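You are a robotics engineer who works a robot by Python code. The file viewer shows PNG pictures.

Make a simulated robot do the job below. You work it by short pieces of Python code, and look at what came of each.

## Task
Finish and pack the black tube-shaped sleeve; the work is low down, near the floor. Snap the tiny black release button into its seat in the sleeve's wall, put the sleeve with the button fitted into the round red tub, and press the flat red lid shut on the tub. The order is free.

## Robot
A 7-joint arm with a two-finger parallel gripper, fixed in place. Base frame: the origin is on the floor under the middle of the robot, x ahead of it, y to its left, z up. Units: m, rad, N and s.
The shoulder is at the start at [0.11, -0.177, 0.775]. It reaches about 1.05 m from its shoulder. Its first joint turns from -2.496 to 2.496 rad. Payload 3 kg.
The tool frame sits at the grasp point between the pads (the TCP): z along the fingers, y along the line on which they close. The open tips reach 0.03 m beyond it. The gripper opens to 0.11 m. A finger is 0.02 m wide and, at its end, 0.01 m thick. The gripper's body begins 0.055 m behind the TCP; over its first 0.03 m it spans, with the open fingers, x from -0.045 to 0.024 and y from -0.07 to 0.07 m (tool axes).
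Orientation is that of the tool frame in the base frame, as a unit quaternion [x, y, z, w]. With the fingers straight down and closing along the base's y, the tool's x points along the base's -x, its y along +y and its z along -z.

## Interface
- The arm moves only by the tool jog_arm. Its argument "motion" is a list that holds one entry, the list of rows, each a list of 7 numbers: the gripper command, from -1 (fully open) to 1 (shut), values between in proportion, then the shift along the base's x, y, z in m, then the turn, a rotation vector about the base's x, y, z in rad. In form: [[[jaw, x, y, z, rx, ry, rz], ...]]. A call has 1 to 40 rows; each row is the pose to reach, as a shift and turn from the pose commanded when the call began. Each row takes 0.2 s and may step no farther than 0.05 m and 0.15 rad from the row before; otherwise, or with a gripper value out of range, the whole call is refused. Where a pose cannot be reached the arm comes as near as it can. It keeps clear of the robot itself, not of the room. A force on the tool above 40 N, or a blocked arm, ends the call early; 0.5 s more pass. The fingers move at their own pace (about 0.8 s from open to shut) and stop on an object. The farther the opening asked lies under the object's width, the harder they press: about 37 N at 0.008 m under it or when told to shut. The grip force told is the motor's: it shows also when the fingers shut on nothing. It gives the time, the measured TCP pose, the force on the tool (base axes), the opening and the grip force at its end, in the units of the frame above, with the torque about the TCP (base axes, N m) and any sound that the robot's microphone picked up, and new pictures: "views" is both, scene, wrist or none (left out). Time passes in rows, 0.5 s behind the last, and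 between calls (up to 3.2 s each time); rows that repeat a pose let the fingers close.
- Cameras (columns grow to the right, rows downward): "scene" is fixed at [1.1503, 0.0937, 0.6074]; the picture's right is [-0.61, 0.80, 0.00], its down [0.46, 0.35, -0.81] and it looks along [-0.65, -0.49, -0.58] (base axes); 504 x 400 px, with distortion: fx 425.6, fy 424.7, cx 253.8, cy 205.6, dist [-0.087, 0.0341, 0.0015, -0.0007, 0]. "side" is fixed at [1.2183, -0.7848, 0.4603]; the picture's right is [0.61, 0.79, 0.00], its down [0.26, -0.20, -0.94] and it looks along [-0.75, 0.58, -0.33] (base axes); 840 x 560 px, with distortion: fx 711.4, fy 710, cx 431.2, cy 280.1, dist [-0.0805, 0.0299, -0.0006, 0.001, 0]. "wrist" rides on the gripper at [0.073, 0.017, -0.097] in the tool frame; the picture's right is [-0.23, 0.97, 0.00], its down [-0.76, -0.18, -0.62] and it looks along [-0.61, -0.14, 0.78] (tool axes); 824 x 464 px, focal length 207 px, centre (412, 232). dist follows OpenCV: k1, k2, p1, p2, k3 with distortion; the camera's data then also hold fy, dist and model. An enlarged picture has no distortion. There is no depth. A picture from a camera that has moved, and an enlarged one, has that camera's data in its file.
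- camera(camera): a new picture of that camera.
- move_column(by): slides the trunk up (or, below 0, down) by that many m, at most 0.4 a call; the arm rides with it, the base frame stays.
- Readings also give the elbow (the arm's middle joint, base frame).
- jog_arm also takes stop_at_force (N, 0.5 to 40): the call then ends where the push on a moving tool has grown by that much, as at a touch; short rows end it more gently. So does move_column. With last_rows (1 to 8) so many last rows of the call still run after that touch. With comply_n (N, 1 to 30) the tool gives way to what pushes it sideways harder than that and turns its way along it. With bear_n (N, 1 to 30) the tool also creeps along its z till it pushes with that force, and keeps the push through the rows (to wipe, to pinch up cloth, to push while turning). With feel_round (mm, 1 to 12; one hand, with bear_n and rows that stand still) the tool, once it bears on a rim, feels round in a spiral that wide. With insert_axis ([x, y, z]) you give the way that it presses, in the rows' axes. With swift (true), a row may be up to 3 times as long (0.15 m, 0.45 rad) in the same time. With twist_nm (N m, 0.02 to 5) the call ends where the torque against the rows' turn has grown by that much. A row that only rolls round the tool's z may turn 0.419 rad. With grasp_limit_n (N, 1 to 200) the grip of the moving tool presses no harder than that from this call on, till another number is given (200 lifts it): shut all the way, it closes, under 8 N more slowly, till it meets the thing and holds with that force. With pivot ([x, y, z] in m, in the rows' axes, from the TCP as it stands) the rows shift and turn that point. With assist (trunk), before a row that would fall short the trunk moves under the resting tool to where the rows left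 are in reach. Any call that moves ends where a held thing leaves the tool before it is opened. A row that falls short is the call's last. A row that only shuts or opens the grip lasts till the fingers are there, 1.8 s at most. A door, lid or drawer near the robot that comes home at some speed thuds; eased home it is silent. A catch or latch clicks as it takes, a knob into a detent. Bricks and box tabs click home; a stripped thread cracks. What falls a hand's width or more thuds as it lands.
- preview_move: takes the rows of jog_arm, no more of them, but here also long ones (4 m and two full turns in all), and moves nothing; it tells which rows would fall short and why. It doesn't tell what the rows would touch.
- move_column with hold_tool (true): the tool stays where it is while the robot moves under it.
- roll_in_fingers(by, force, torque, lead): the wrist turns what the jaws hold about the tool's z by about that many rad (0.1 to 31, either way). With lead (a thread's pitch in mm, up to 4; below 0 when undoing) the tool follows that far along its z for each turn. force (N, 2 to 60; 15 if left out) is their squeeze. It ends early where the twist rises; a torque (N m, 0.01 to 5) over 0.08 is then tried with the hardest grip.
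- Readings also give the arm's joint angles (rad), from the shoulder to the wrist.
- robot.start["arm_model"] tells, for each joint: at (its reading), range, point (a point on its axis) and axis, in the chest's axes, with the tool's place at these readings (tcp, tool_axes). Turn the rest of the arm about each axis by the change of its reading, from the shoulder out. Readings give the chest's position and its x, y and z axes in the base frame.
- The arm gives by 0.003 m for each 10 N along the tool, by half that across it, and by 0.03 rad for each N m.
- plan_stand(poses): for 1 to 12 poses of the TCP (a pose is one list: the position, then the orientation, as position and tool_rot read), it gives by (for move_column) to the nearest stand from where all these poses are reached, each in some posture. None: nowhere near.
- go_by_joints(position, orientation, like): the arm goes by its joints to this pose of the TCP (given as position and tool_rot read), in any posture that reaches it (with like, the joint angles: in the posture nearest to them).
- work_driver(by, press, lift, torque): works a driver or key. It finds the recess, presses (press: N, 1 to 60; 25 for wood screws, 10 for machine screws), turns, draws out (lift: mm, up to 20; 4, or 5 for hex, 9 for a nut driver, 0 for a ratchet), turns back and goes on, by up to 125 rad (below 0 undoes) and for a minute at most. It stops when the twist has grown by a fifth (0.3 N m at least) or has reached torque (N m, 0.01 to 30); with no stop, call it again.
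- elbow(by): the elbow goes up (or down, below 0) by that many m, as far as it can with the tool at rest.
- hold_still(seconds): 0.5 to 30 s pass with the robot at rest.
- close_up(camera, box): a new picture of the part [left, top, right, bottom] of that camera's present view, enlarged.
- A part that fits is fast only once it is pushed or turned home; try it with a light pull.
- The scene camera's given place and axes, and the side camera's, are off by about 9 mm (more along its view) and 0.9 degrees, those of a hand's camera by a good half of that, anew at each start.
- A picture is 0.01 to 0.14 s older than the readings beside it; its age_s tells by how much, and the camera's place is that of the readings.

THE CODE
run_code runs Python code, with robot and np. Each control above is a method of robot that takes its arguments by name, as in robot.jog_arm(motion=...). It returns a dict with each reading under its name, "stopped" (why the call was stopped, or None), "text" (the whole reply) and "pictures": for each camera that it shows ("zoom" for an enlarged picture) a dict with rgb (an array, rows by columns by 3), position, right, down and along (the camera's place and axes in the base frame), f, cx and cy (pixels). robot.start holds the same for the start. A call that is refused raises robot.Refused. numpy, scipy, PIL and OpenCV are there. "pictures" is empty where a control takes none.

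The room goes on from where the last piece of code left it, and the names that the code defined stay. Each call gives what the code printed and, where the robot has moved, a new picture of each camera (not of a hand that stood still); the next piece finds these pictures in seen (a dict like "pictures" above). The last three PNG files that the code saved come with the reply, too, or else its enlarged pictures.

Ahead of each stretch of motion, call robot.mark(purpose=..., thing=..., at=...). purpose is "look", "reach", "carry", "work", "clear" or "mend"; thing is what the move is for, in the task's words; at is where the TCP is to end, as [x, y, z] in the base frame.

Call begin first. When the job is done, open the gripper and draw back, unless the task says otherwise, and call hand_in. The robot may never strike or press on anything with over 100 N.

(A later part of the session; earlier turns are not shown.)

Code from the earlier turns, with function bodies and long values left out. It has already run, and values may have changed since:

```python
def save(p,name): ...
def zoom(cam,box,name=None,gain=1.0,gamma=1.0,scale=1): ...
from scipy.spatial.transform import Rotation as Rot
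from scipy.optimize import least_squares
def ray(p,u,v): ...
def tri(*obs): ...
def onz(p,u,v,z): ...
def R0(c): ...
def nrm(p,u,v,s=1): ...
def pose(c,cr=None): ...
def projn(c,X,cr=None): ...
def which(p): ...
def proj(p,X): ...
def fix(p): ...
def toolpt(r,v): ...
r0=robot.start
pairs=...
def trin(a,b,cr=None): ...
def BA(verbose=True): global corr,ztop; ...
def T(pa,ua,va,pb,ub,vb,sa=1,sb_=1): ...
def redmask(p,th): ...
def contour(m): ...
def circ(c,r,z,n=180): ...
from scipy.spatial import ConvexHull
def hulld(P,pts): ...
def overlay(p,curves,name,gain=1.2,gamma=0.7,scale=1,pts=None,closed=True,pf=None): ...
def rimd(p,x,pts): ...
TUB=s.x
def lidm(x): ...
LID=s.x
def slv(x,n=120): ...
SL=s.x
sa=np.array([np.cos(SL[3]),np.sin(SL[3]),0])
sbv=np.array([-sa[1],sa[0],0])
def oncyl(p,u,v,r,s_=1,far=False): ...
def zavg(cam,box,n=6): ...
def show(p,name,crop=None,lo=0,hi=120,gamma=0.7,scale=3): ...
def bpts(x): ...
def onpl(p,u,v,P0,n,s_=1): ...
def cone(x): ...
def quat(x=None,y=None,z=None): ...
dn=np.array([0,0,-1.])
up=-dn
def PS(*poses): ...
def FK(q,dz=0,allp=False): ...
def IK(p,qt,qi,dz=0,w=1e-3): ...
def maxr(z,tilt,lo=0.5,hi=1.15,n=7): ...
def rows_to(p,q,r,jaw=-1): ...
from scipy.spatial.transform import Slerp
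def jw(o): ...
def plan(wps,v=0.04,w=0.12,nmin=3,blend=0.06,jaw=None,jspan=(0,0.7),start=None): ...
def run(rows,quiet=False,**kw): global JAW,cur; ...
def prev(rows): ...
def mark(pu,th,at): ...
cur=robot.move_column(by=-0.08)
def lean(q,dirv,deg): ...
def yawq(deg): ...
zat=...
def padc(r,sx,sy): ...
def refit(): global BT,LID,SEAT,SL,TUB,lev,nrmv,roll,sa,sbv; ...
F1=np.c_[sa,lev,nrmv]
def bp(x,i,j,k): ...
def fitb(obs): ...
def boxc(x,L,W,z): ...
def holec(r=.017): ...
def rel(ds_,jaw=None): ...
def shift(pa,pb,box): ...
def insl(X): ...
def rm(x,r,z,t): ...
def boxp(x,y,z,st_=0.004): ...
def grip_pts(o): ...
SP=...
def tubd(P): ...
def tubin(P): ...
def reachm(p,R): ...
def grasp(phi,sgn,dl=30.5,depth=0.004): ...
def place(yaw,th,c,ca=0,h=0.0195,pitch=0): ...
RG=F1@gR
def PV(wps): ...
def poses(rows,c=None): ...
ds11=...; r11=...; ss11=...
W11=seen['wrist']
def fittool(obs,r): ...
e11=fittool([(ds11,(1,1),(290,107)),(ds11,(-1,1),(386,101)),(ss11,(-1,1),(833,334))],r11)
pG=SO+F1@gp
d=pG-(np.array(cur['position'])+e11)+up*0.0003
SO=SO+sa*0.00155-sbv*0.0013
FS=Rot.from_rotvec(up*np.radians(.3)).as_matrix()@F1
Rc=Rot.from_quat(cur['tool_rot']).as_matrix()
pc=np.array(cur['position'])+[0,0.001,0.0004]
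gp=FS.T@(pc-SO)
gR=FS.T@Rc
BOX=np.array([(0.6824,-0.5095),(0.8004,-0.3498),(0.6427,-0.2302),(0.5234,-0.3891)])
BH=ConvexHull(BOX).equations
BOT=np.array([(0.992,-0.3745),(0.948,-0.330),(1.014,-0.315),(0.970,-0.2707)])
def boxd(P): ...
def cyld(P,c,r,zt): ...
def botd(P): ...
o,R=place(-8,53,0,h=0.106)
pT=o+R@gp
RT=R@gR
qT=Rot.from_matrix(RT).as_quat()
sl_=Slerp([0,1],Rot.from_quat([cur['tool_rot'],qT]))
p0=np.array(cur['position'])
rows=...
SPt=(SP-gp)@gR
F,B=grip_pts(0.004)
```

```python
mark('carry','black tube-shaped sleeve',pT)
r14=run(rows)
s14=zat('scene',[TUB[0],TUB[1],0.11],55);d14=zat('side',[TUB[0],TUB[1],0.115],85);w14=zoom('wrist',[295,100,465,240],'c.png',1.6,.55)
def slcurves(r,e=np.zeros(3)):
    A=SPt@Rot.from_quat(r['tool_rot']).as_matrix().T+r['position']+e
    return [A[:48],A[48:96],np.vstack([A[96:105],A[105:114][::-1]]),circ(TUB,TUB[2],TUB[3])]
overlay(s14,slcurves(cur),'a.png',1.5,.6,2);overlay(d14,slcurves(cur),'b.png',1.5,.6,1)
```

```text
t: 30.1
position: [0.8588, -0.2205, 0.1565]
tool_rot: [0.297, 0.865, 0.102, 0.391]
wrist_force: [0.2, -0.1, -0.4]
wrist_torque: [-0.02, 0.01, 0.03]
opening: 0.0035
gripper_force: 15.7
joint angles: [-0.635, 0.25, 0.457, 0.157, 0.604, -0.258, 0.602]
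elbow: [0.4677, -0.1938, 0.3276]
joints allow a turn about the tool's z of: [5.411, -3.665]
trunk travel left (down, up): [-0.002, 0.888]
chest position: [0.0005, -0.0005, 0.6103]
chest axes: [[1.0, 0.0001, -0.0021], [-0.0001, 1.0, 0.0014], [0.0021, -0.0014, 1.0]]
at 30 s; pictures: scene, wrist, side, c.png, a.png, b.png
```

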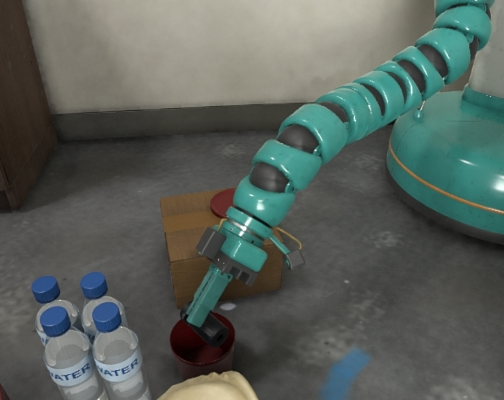

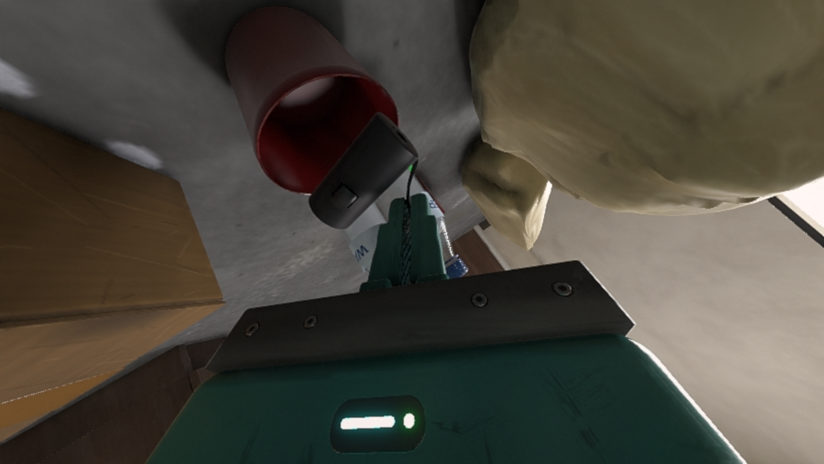

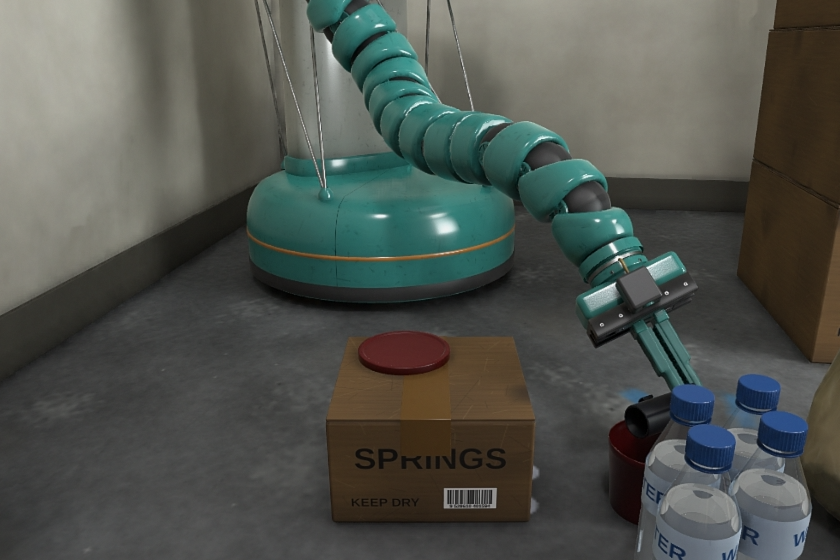

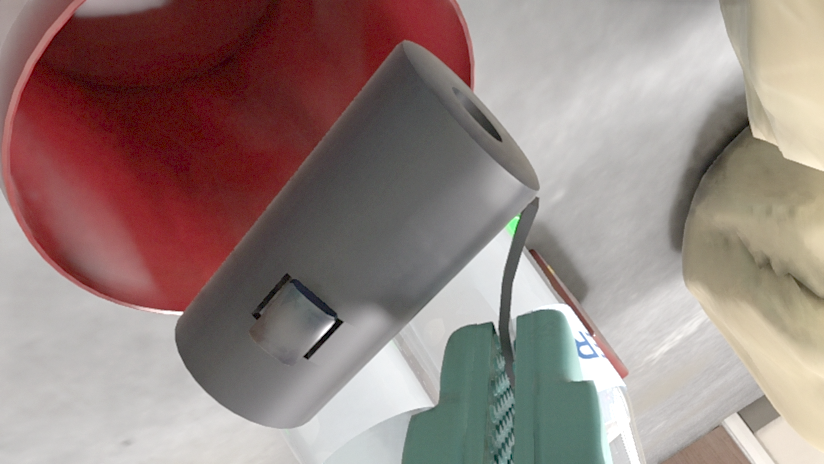

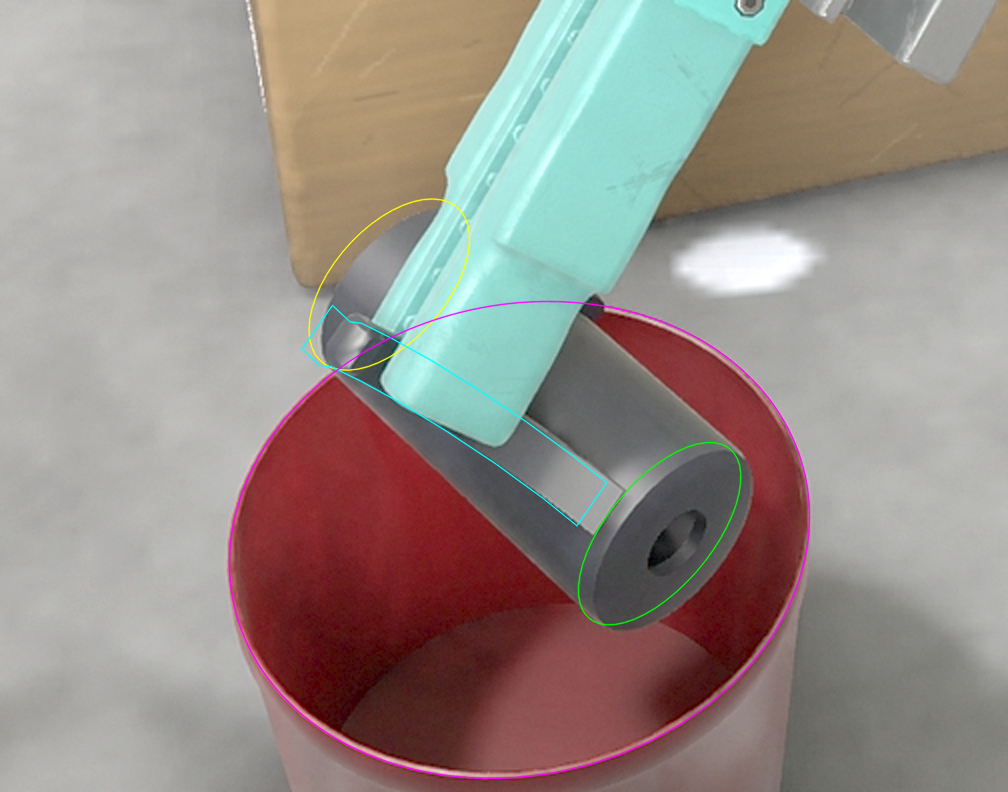

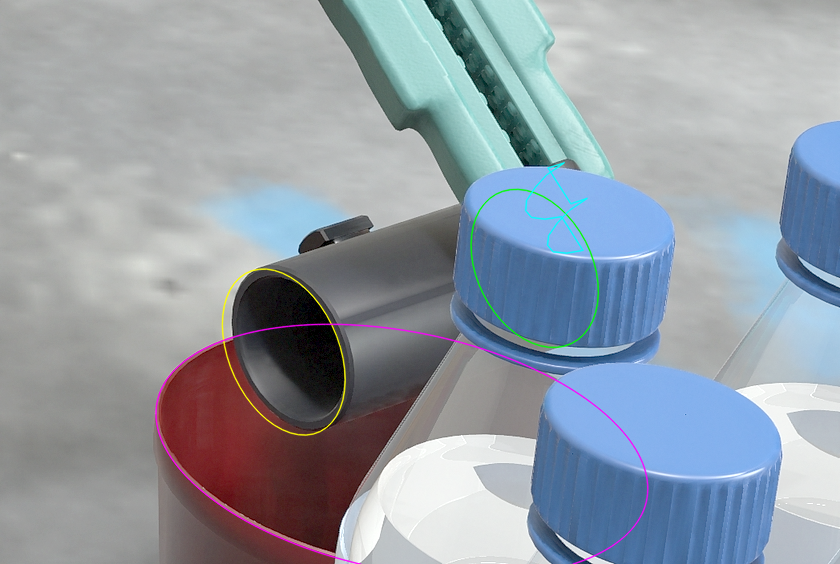

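```python
cv=slcurves(cur);ca_,cb_=cv[0].mean(0),cv[1].mean(0)
s=least_squares(lambda e:np.r_[(proj(s14,ca_+e)-proj(s14,ca_))*2-[13,5],(proj(s14,cb_+e)-proj(s14,cb_))*2-[12,8],proj(d14,cb_+e)-proj(d14,cb_)-[9,-3]],np.zeros(3),x_scale=1e-3)
e14=s.x;print(e14,s.fun,'centre',(ca_+cb_)/2+e14,'tub',TUB,ca_-cb_)
sg14=zat('scene',toolpt(cur,[-.02,0,-.065]),45,'a.png',1.2,.7);dg14=zat('side',toolpt(cur,[-.02,0,-.065]),75,'b.png',1.2,.7)
SCR=[Rot.from_quat(r0['tool_rot']).inv().apply(trin(a,b)-r0['position']) for a,b,t in pairs[:3]];print(SCR)
SCR=[np.array([-.0215,y,-.0643]) for y in (-.04625,-.0254,.0254,.04625)]
for v in SCR: print(proj(sg14,toolpt(cur,v))*2,proj(dg14,toolpt(cur,v)))
W14=seen['wrist'];wt14=zoom('wrist',[200,0,460,230],'c.png',1.6,.6)
```

```text
[-0.0002  0.0026  0.    ] [-0.0948  2.6681 -0.4724 -1.3207 -1.4363 -1.3496] centre [ 0.8551 -0.2232  0.1067] tub [ 0.8568 -0.2273  0.0493  0.0762] [ 0.01    0.0713 -0.0001]
[array([-0.0216, -0.0462, -0.0643]), array([-0.0213,  0.0255, -0.0645]), array([-0.0212,  0.0463, -0.0642])]
[393.7882 305.1591] [186.4641 395.107 ]
[435.336  342.7486] [292.08   344.8211]
[548.5123 445.1423] [549.4002 222.3056]
[600.6408 492.3044] [655.0097 172.0227]
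at 30 s; pictures: a.png, b.png, c.png
```

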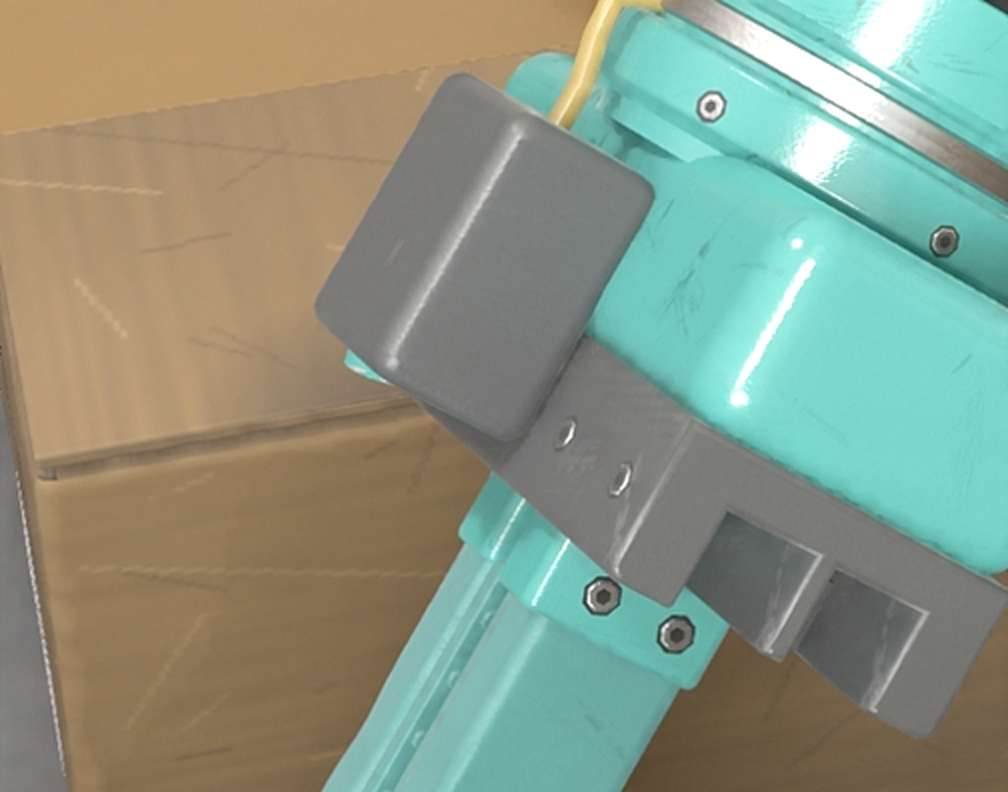

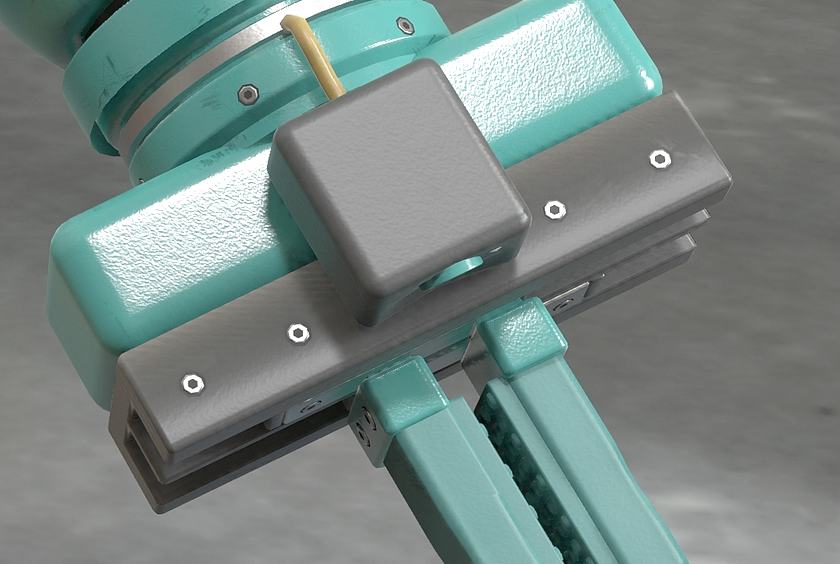

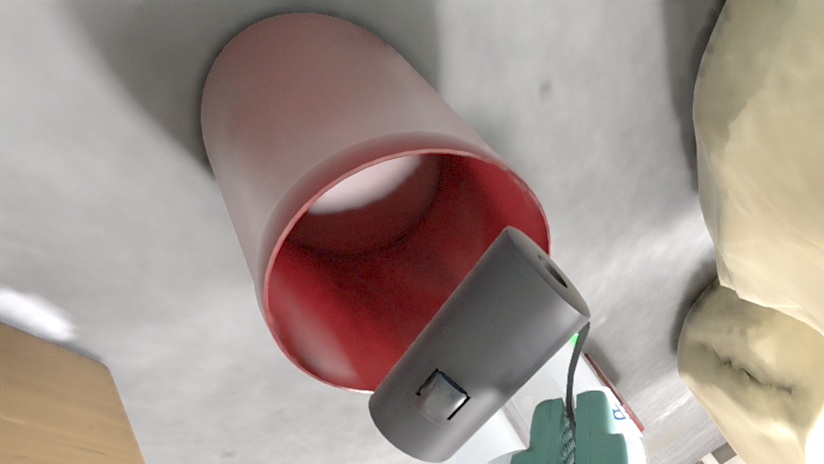

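```python
lat=np.array([0.0012,-0.0032,0])
p0=np.array(cur['position']);q_=cur['tool_rot']
rows=plan([(p0+lat-up*0.02,q_),(p0+lat-up*0.066,q_)],v=0.011)
pv=prev(rows);print(pv)
if pv.startswith('every'):
    mark('carry','black tube-shaped sleeve',p0+lat-up*0.066)
    r15=run(rows)
    s15=zat('scene',[TUB[0],TUB[1],0.07],50);dg15=zat('side',toolpt(cur,[-.02,0,-.04]),100);w15=zoom('wrist',[240,50,500,290],'c.png',1.8,.55)
    overlay(s15,slcurves(cur,e14),'a.png',1.8,.55,2);overlay(dg15,slcurves(cur,e14),'b.png',1.5,.6,1)
    for v in SCR: print(proj(dg15,toolpt(cur,v)))
```

```text
every row is in reach
t: 32.2
position: [0.861, -0.2234, 0.091]
tool_rot: [0.296, 0.865, 0.102, 0.393]
wrist_force: [0.8, 0.7, -0.7]
wrist_torque: [-0.03, 0.0, -0.03]
opening: 0.0035
gripper_force: 16.0
joint angles: [-0.524, 0.284, 0.354, 0.089, 0.555, -0.178, 0.447]
elbow: [0.4822, -0.1802, 0.3102]
joints allow a turn about the tool's z of: [5.236, -3.491]
trunk travel left (down, up): [-0.002, 0.888]
chest position: [0.0005, -0.0005, 0.6103]
chest axes: [[1.0, 0.0001, -0.0021], [-0.0001, 1.0, 0.0013], [0.0021, -0.0013, 1.0]]
[194.7631 269.6738]
[271.3643 233.0428]
[457.9431 143.8202]
[534.498  107.2114]
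at 32 s; pictures: scene, wrist, side, c.png, a.png, b.png
```

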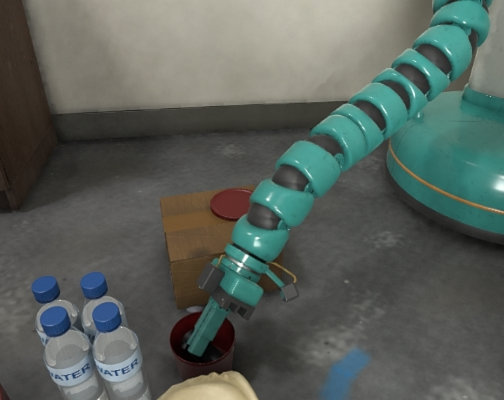

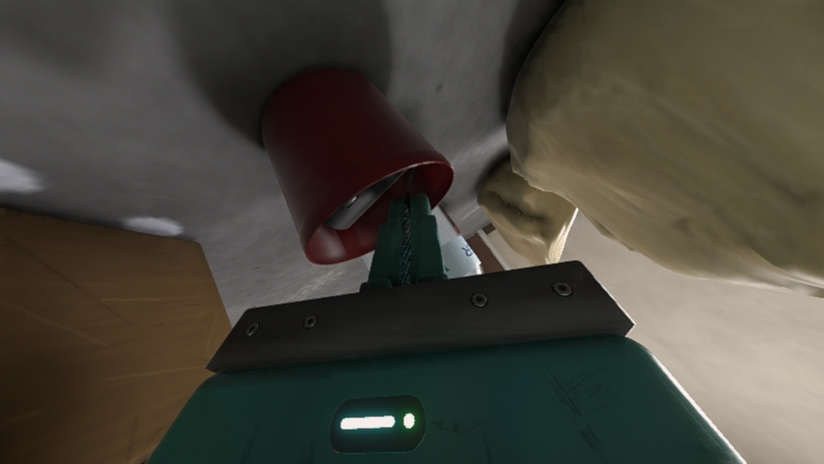

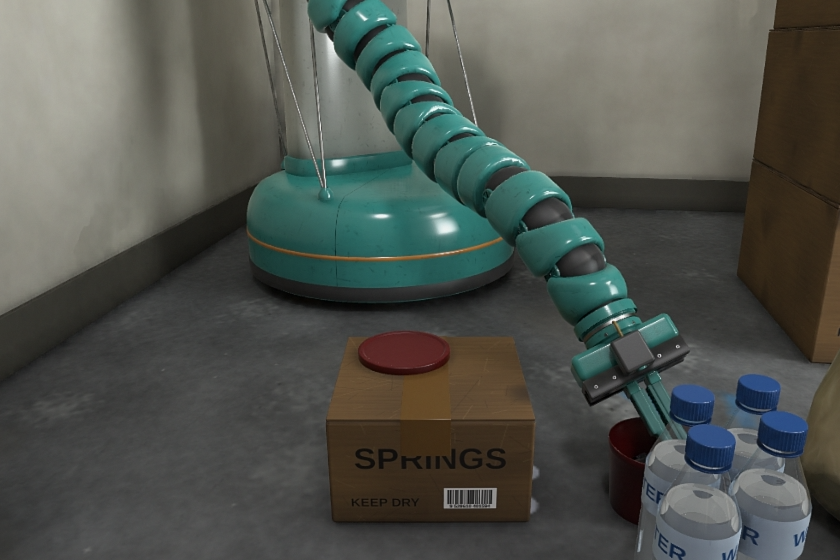

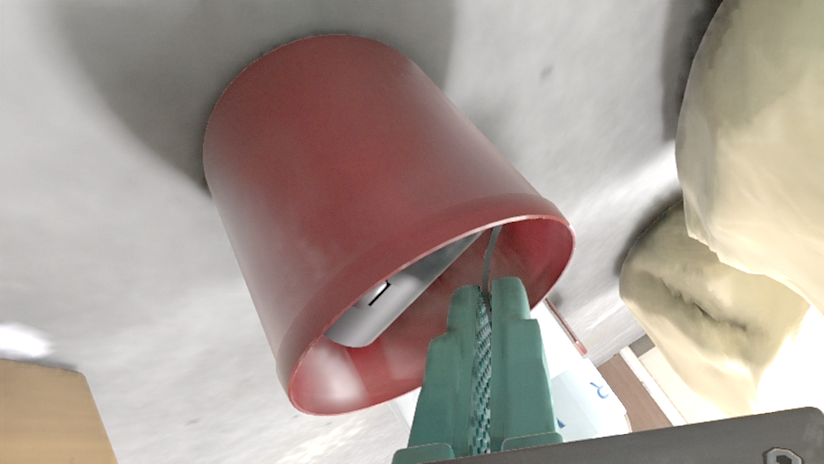

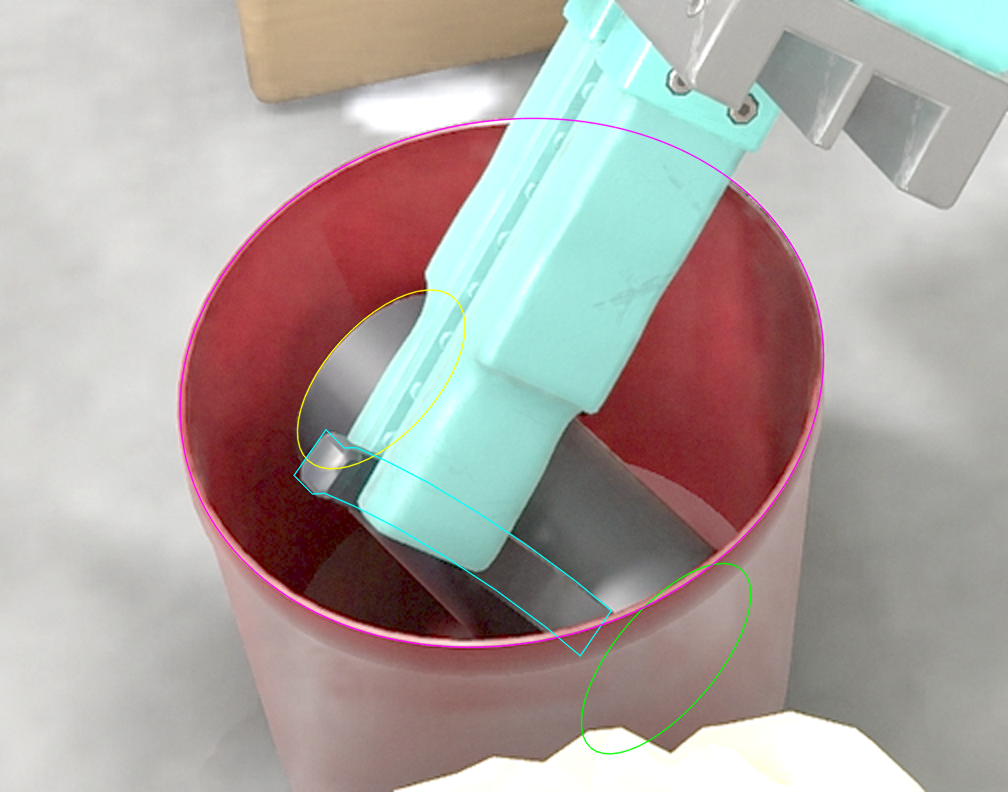

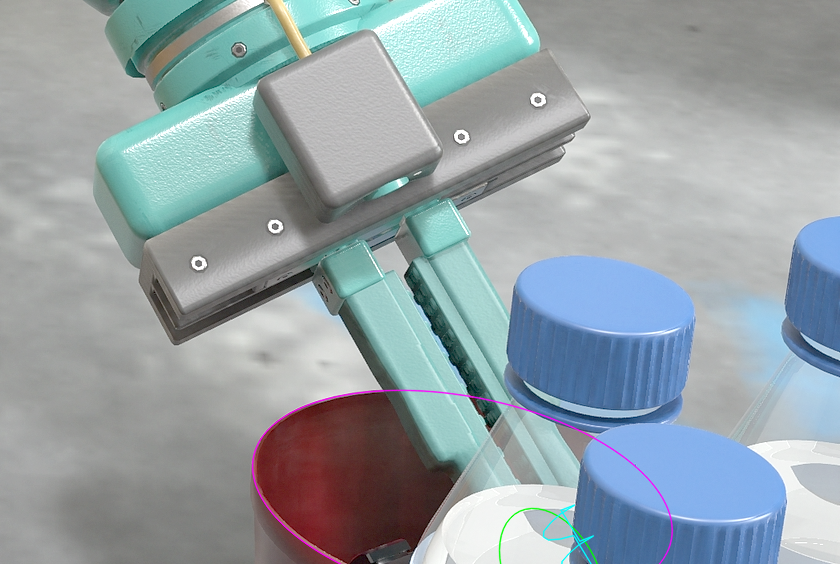

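```python
cv=slcurves(cur,e14);print((cv[0].mean(0)+cv[1].mean(0))/2)
d=np.array([0,-0.001,-0.0222])
rows=rel([d*f for f in (.15,.37,.59,.76,.88,.95,1)]);pv=prev(rows);print(pv)
if pv.startswith('every'):
    mark('carry','black tube-shaped sleeve',np.array(cur['position'])+d)
    r16=run(rows,stop_at_force=2.5)
    s16=zat('scene',[TUB[0],TUB[1],0.07],50);dg16=zat('side',toolpt(cur,[-.02,0,-.04]),100);w16=zoom('wrist',[240,50,500,290],'c.png',1.8,.55)
    overlay(s16,slcurves(cur,e14),'a.png',1.8,.55,2);overlay(dg16,slcurves(cur,e14),'b.png',1.5,.6,1)
    cv=slcurves(cur,e14);print((cv[0].mean(0)+cv[1].mean(0))/2)
```

```text
[ 0.8575 -0.2262  0.0412]
every row is in reach
t: 34.3
position: [0.8618, -0.2274, 0.072]
tool_rot: [0.297, 0.865, 0.102, 0.392]
wrist_force: [-0.4, 0.4, 1.7]
wrist_torque: [-0.02, 0.01, -0.01]
opening: 0.0035
gripper_force: 15.6
joint angles: [-0.449, 0.3, 0.304, 0.065, 0.536, -0.148, 0.382]
elbow: [0.488, -0.1815, 0.302]
joints allow a turn about the tool's z of: [5.236, -3.491]
trunk travel left (down, up): [-0.002, 0.888]
chest position: [0.0004, -0.0005, 0.6103]
chest axes: [[1.0, 0.0, -0.002], [0.0, 1.0, 0.0013], [0.002, -0.0013, 1.0]]
stopped in row 7: the force on the tool changed by as much as was asked; the commanded pose now lies on the row's line, as far along as the tool got
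[ 0.8582 -0.2301  0.0222]
at 34 s; pictures: scene, wrist, side, c.png, a.png, b.png
```

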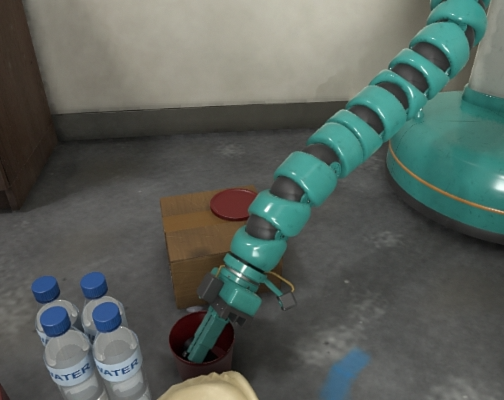

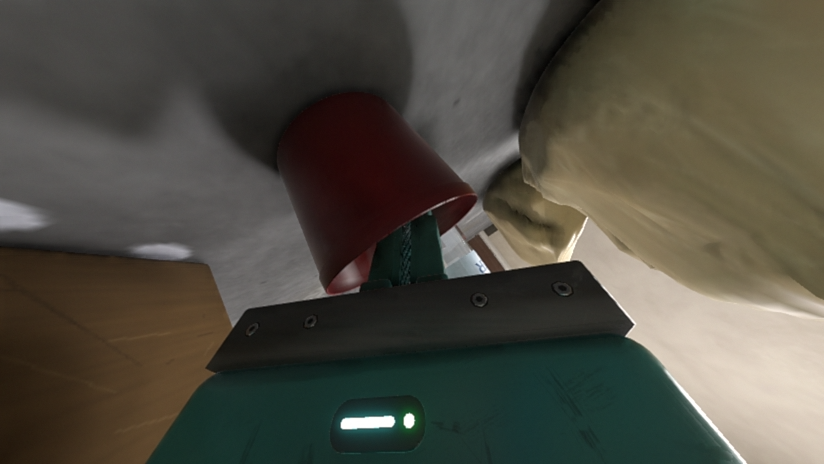

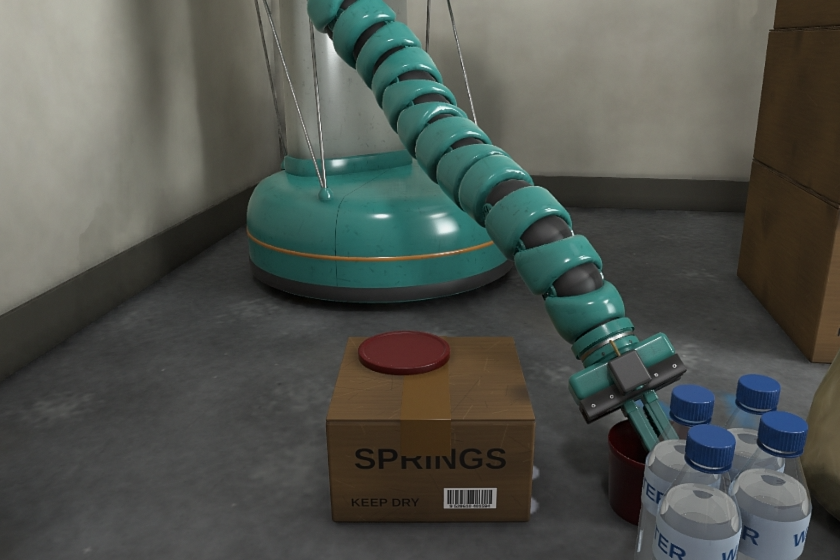

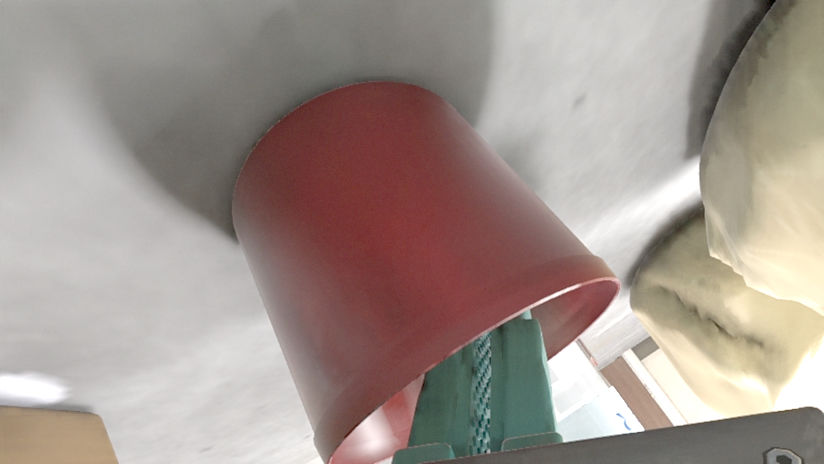

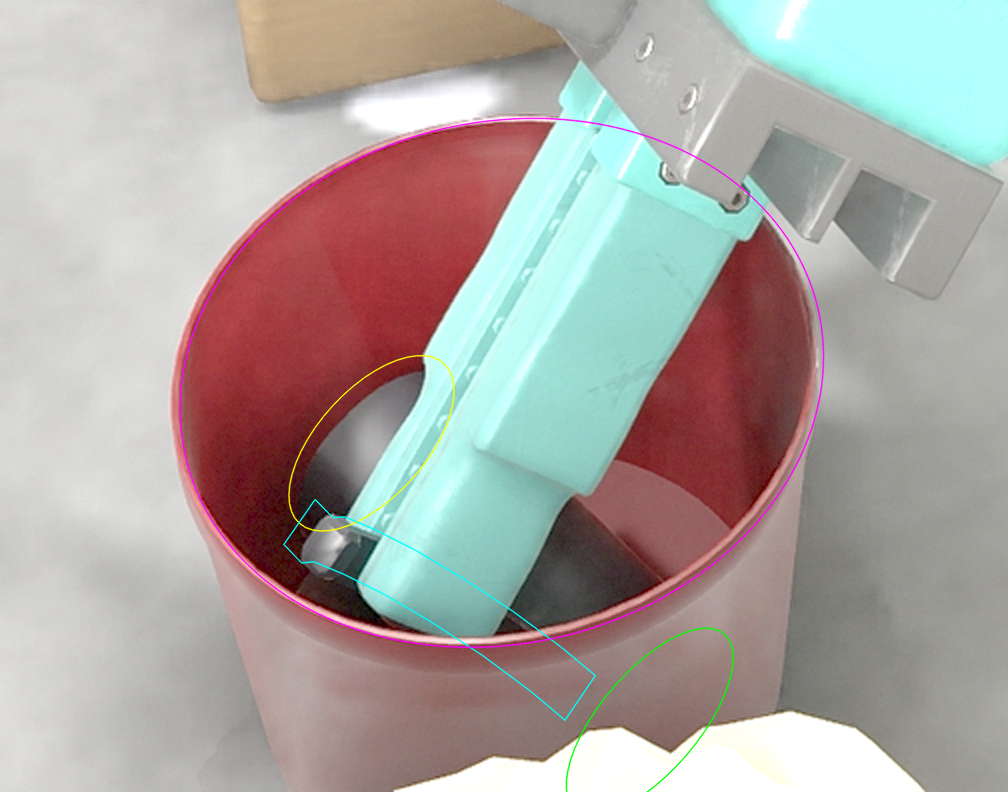

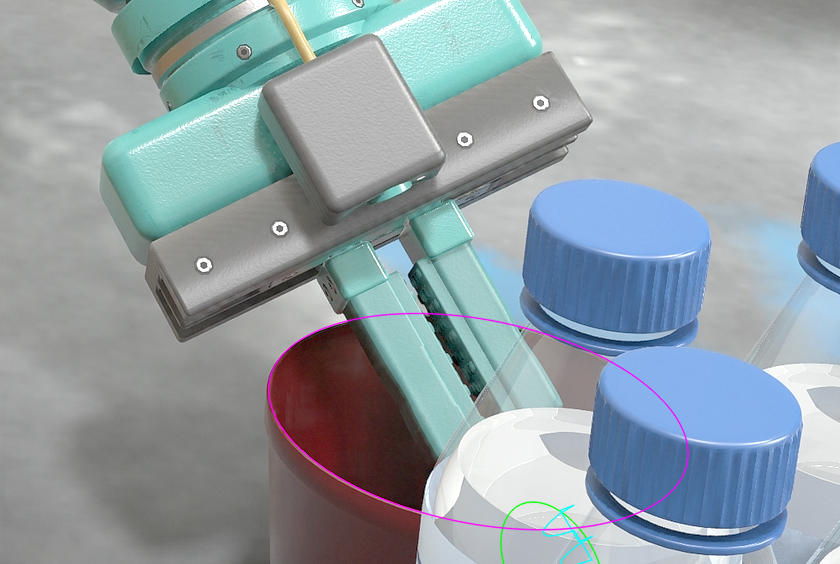

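```python
TAU=np.radians(32);yw=np.radians(-6);hd=np.array([np.cos(yw),np.sin(yw),0]);hy=np.array([-hd[1],hd[0],0])
zL=dn*np.cos(TAU)+hd*np.sin(TAU);qL=quat(y=hy,z=zL);RL=Rot.from_quat(qL).as_matrix()
corner=np.array([LID[0],LID[1],0.1198+0.0012])-hd*0.002
pL=corner-RL@np.array([.01,0,.03]);print(pL,RL[:,0])
p0=np.array(cur['position']);q_=cur['tool_rot'];Rc=Rot.from_quat(q_).as_matrix()
mark('clear','black tube-shaped sleeve',p0-Rc[:,2]*0.02+up*0.06)
r17=run([[jw(0.014),0,0,0,0,0,0]])
s17=zat('scene',[TUB[0],TUB[1],0.07],50,'a.png',1.8,.55)
p0=np.array(cur['position'])
pLh=pL+up*0.016
rows=plan([(p0-Rc[:,2]*0.014+up*.003,q_),(p0-Rc[:,2]*0.03+up*0.045,q_),([0.78,-0.24,0.20],qL),(pLh+[0.02,0.02,0.03],qL),(pLh,qL)],v=0.028,blend=0.035,jaw=-1,jspan=(0.35,0.8))
for (p,R_),rw in zip(poses(rows),rows):
    F,B=grip_pts((1-rw[0])*.055);G=np.vstack([F,B])@R_.T+p
    print(p,round(rw[0],2),np.round(np.array([boxd(G).min(),cyld(G,LID,LID[2],LID[3]).min(),botd(G),tubd(G).min()])*1000))
print(len(rows),prev(rows))
```

```text
[ 0.5987 -0.3654  0.1517] [-0.8434  0.0886 -0.5299]
t: 35.1
position: [0.8609, -0.225, 0.0696]
tool_rot: [0.297, 0.865, 0.102, 0.391]
wrist_force: [0.4, 0.2, -0.4]
mean force: [0.29, 0.13, 0.66]
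wrist_torque: [0.0, -0.03, -0.03]
opening: 0.0144
gripper_force: 0.0
joint angles: [-0.452, 0.3, 0.305, 0.066, 0.538, -0.15, 0.384]
elbow: [0.488, -0.1815, 0.302]
joints allow a turn about the tool's z of: [5.236, -3.491]
trunk travel left (down, up): [-0.002, 0.888]
chest position: [0.0005, -0.0005, 0.6103]
chest axes: [[1.0, 0.0, -0.0021], [0.0, 1.0, 0.0013], [0.0021, -0.0013, 1.0]]
[ 0.8597 -0.2249  0.0716] 0.75 [ 26. 107.  59.   7.]
[ 0.8561 -0.2246  0.0777] 0.75 [ 26. 108.  62.  12.]
[ 0.851  -0.2242  0.0883] 0.75 [ 26. 107.  67.  16.]
[ 0.8459 -0.2239  0.104 ] 0.75 [ 28. 104.  72.  24.]
[ 0.8404 -0.2238  0.1238] 0.75 [ 36. 103.  77.  35.]
[ 0.8319 -0.2254  0.1415] 0.75 [ 40. 104.  85.  44.]
[ 0.8209 -0.2284  0.1545] 0.75 [ 46. 107.  95.  49.]
[ 0.8098 -0.2315  0.1669] 0.69 [ 61. 111. 106.  58.]
[ 0.7987 -0.2347  0.1792] 0.52 [ 78. 116. 114.  71.]
[ 0.7872 -0.2382  0.1912] 0.34 [ 73. 123. 121.  86.]
[ 0.7714 -0.2461  0.1986] 0.16 [ 63. 123. 131.  96.]
[ 0.7494 -0.26    0.1995] -0.01 [ 50. 112. 149. 104.]
[ 0.7263 -0.2751  0.1992] -0.19 [ 49.  88. 170. 115.]
[ 0.7032 -0.2902  0.1989] -0.37 [ 48.  63. 193. 128.]
[ 0.68   -0.3053  0.1986] -0.54 [ 48.  45. 216. 143.]
[ 0.6569 -0.3204  0.1983] -0.72 [ 48.  39. 235. 161.]
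[ 0.6351 -0.3348  0.1974] -0.89 [ 47.  38. 255. 179.]
[ 0.6193 -0.3463  0.1922] -1.0 [ 41.  33. 269. 190.]
[ 0.6096 -0.3548  0.183 ] -1.0 [ 32.  24. 278. 196.]
[ 0.6034 -0.3607  0.1747] -1.0 [ 24.  15. 283. 200.]
[ 0.5999 -0.3642  0.1695] -1.0 [ 19.  10. 286. 202.]
[ 0.5987 -0.3654  0.1677] -1.0 [ 17.   9. 287. 203.]
22 would fall short: row 19, 20, 21, 22 (row 19: the arm would meet the robot's body; short by 0.005 m and 0.0 rad; the last pose is in reach with the trunk moved by 0.05 m; with assist the robot looks for a place from which the rows are in reach)
at 35 s; pictures: scene, wrist, side, a.png
```

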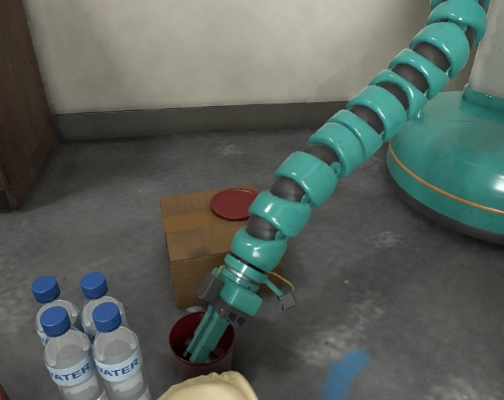

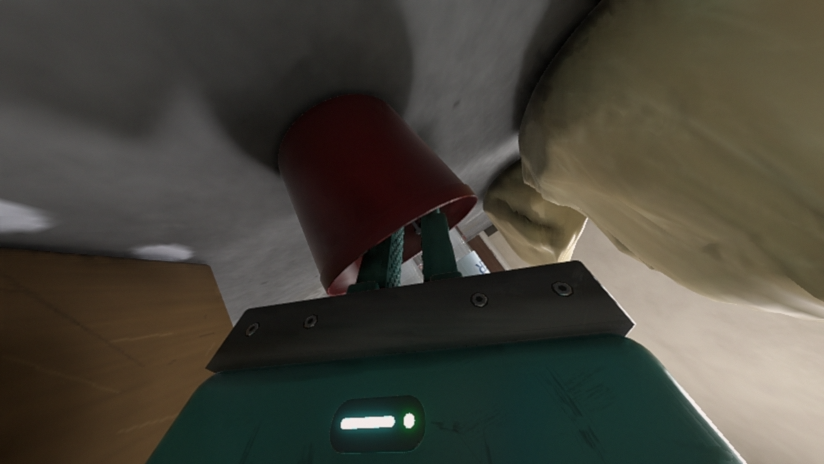

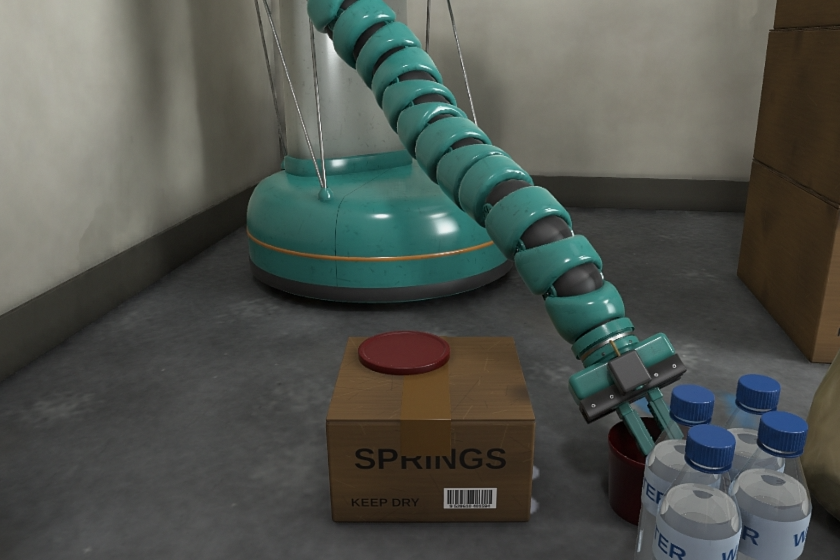

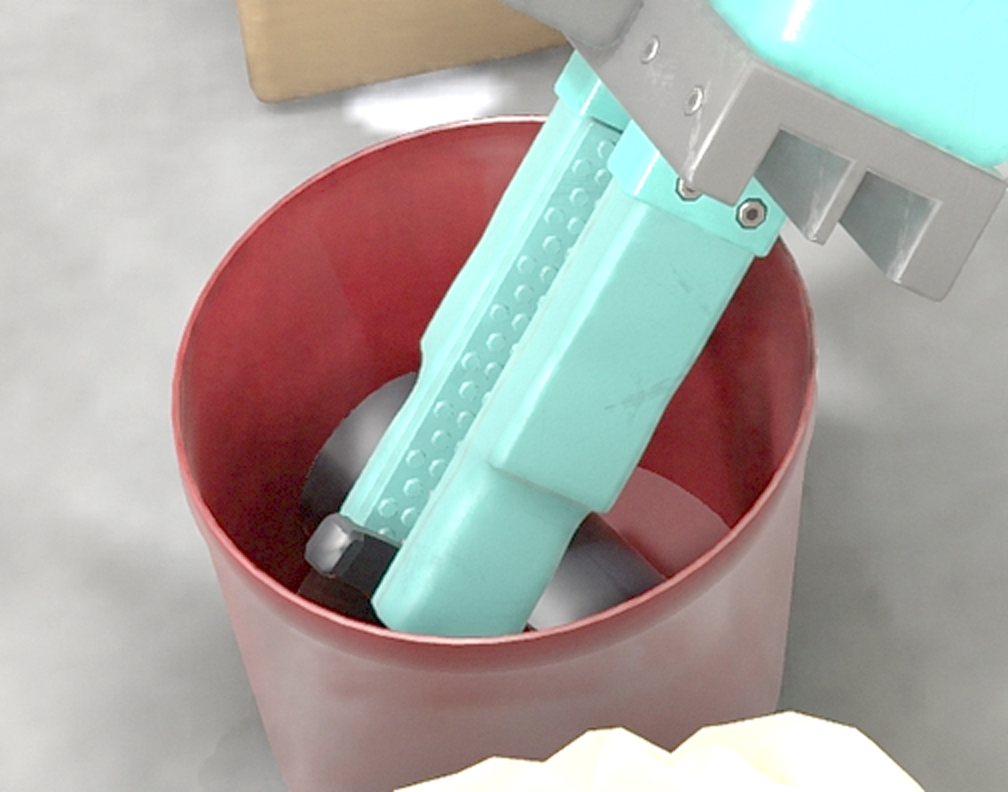

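```python
def lidpose(c,zc,ywd,tau=32):
    T_=np.radians(tau);y=np.radians(ywd);hd=np.array([np.cos(y),np.sin(y),0]);hy=np.array([-hd[1],hd[0],0])
    q=quat(y=hy,z=dn*np.cos(T_)+hd*np.sin(T_));R=Rot.from_quat(q).as_matrix()
    return np.array([c[0],c[1],zc+0.0012])-hd*0.002-R@np.array([.01,0,.03]),q
for tau in (30,):
  for ywd in (-90,-75,-60,-45,-20,10,25,40):
    pL,qL=lidpose(LID,.1198,ywd,tau);pE,qE=lidpose(TUB,.0685,-5,tau)
    print(tau,ywd,PV([(p0-Rc[:,2]*0.03+up*0.045,q_),(pL+[.02,.02,.046],qL),(pL,qL),(pL-up*.004,qL),(pL+up*.04,qL),(pE+up*.08,qE),(pE,qE),(pE-up*.02,qE)]))
```

```text
30 -90 every row is in reach
30 -75 would fall short: row 3, 4 (row 3: the arm would meet the robot's body; short by 0.009 m and 0.0 rad; another posture of the arm reaches the last pose; with assist the robot looks for a place from which the rows are in reach)
30 -60 would fall short: row 3, 4 (row 3: the arm would meet the robot's body; short by 0.03 m and 0.0 rad; another posture of the arm reaches the last pose; with assist the robot looks for a place from which the rows are in reach)
30 -45 would fall short: row 3, 4 (row 3: the arm would meet the robot's body; short by 0.036 m and 0.0 rad; another posture of the arm reaches the last pose; with assist the robot looks for a place from which the rows are in reach)
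30 -20 would fall short: row 3, 4 (row 3: the arm would meet the robot's body; short by 0.039 m and 0.0 rad; another posture of the arm reaches the last pose; with assist the robot looks for a place from which the rows are in reach)
30 10 would fall short: row 3, 4 (row 3: the arm would meet the robot's body; short by 0.007 m and 0.0 rad; another posture of the arm reaches the last pose; with assist the robot looks for a place from which the rows are in reach)
30 25 every row is in reach
30 40 every row is in reach
at 35 s; pictures: scene, wrist, side
```

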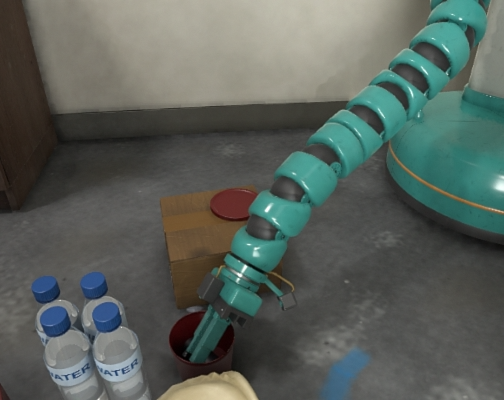

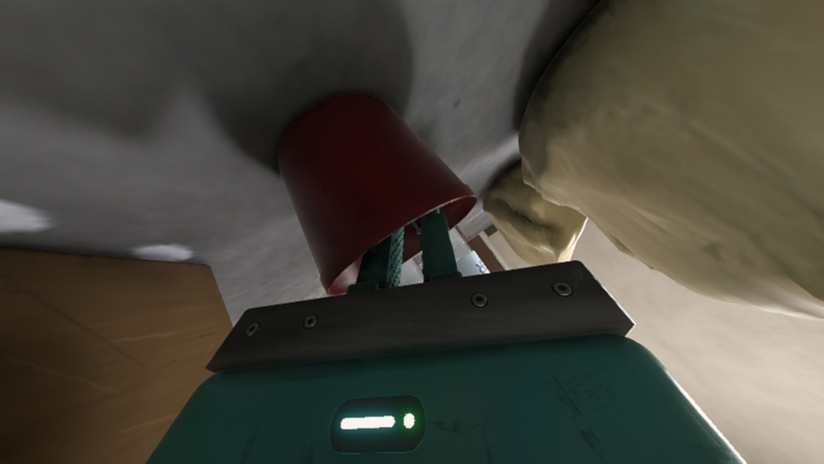

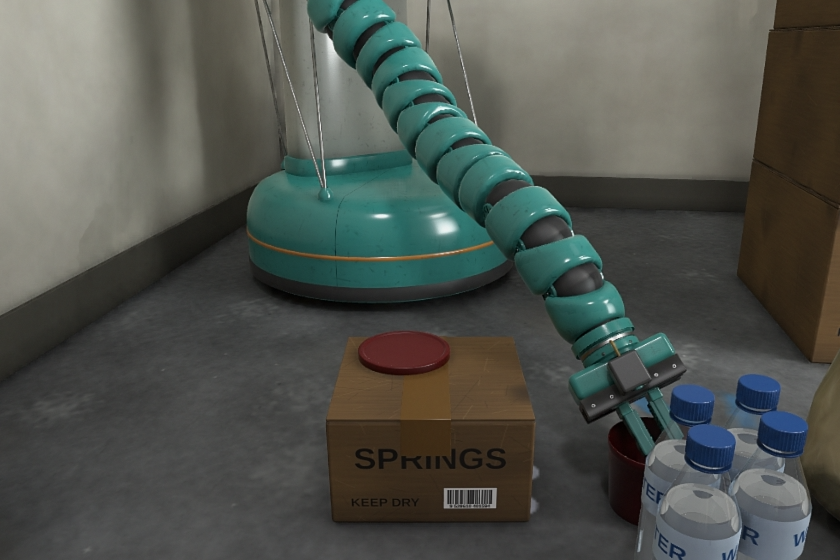

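```python
TAUD=31
pL,qL=lidpose(LID,.1198,33,TAUD);pLh=pL+up*0.014
sl_=Slerp([0,1],Rot.from_quat([q_,qL]))
rows=plan([(p0-Rc[:,2]*0.014+up*.002,q_),(p0-Rc[:,2]*0.03+up*0.045,q_),([0.78,-0.25,0.195],sl_(.4).as_quat()),(pLh+[0.015,0.012,0.025],qL),(pLh,qL)],v=0.026,blend=0.035,jaw=-1,jspan=(0.35,0.8))
cl=[]
for (p,R_),rw in zip(poses(rows),rows):
    F,B=grip_pts((1-rw[0])*.055);G=np.vstack([F,B])@R_.T+p
    cl.append(np.array([boxd(G).min(),cyld(G,LID,LID[2],LID[3]).min(),botd(G),tubd(G).min()])*1000)
print(np.min(cl,0));pv=prev(rows);print(len(rows),pv)
if pv.startswith('every') and np.min(cl)>4:
    mark('reach','flat red lid',pLh)
    r18=run(rows)
    s18=zat('scene',[LID[0],LID[1],.132],42,'a.png',1.3,.7);d18=zat('side',[LID[0],LID[1],.135],60,'b.png',1.3,.7);st18=zoom('scene',[155,300,255,385],'c.png',1.8,.55,2)
    for sx in(-1,1):
        for sy in (-1,1):
            X=padc(cur,sx,sy);print(sx,sy,proj(s18,X)*2,proj(d18,X))
    print(pLh)
```

```text
[15.      6.9511 59.2586  7.0074]
21 every row is in reach
t: 39.6
position: [0.6, -0.3723, 0.1679]
tool_rot: [-0.273, 0.924, 0.078, 0.256]
wrist_force: [0.6, -0.1, 0.7]
wrist_torque: [-0.01, 0.01, 0.02]
opening: 0.1097
gripper_force: 0.1
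joint angles: [0.253, 0.124, 0.51, 0.419, 1.412, -0.525, -0.654]
elbow: [0.288, -0.4238, 0.3259]
joints allow a turn about the tool's z of: [3.665, -2.269]
trunk travel left (down, up): [-0.002, 0.888]
chest position: [0.0, -0.0007, 0.6087]
chest axes: [[1.0, 0.0, -0.0012], [0.0001, 1.0, 0.0023], [0.0012, -0.0023, 1.0]]
-1 -1 [145.2419 353.2349] [368.0864 361.218 ]
-1 1 [824.8534 384.0083] [619.5436 100.3239]
1 -1 [167.4422 348.1557] [264.8959 406.7944]
1 1 [831.0016 378.143 ] [525.7325 143.3133]
[ 0.6006 -0.3712  0.1659]
at 40 s; pictures: scene, wrist, side, a.png, b.png, c.png
```

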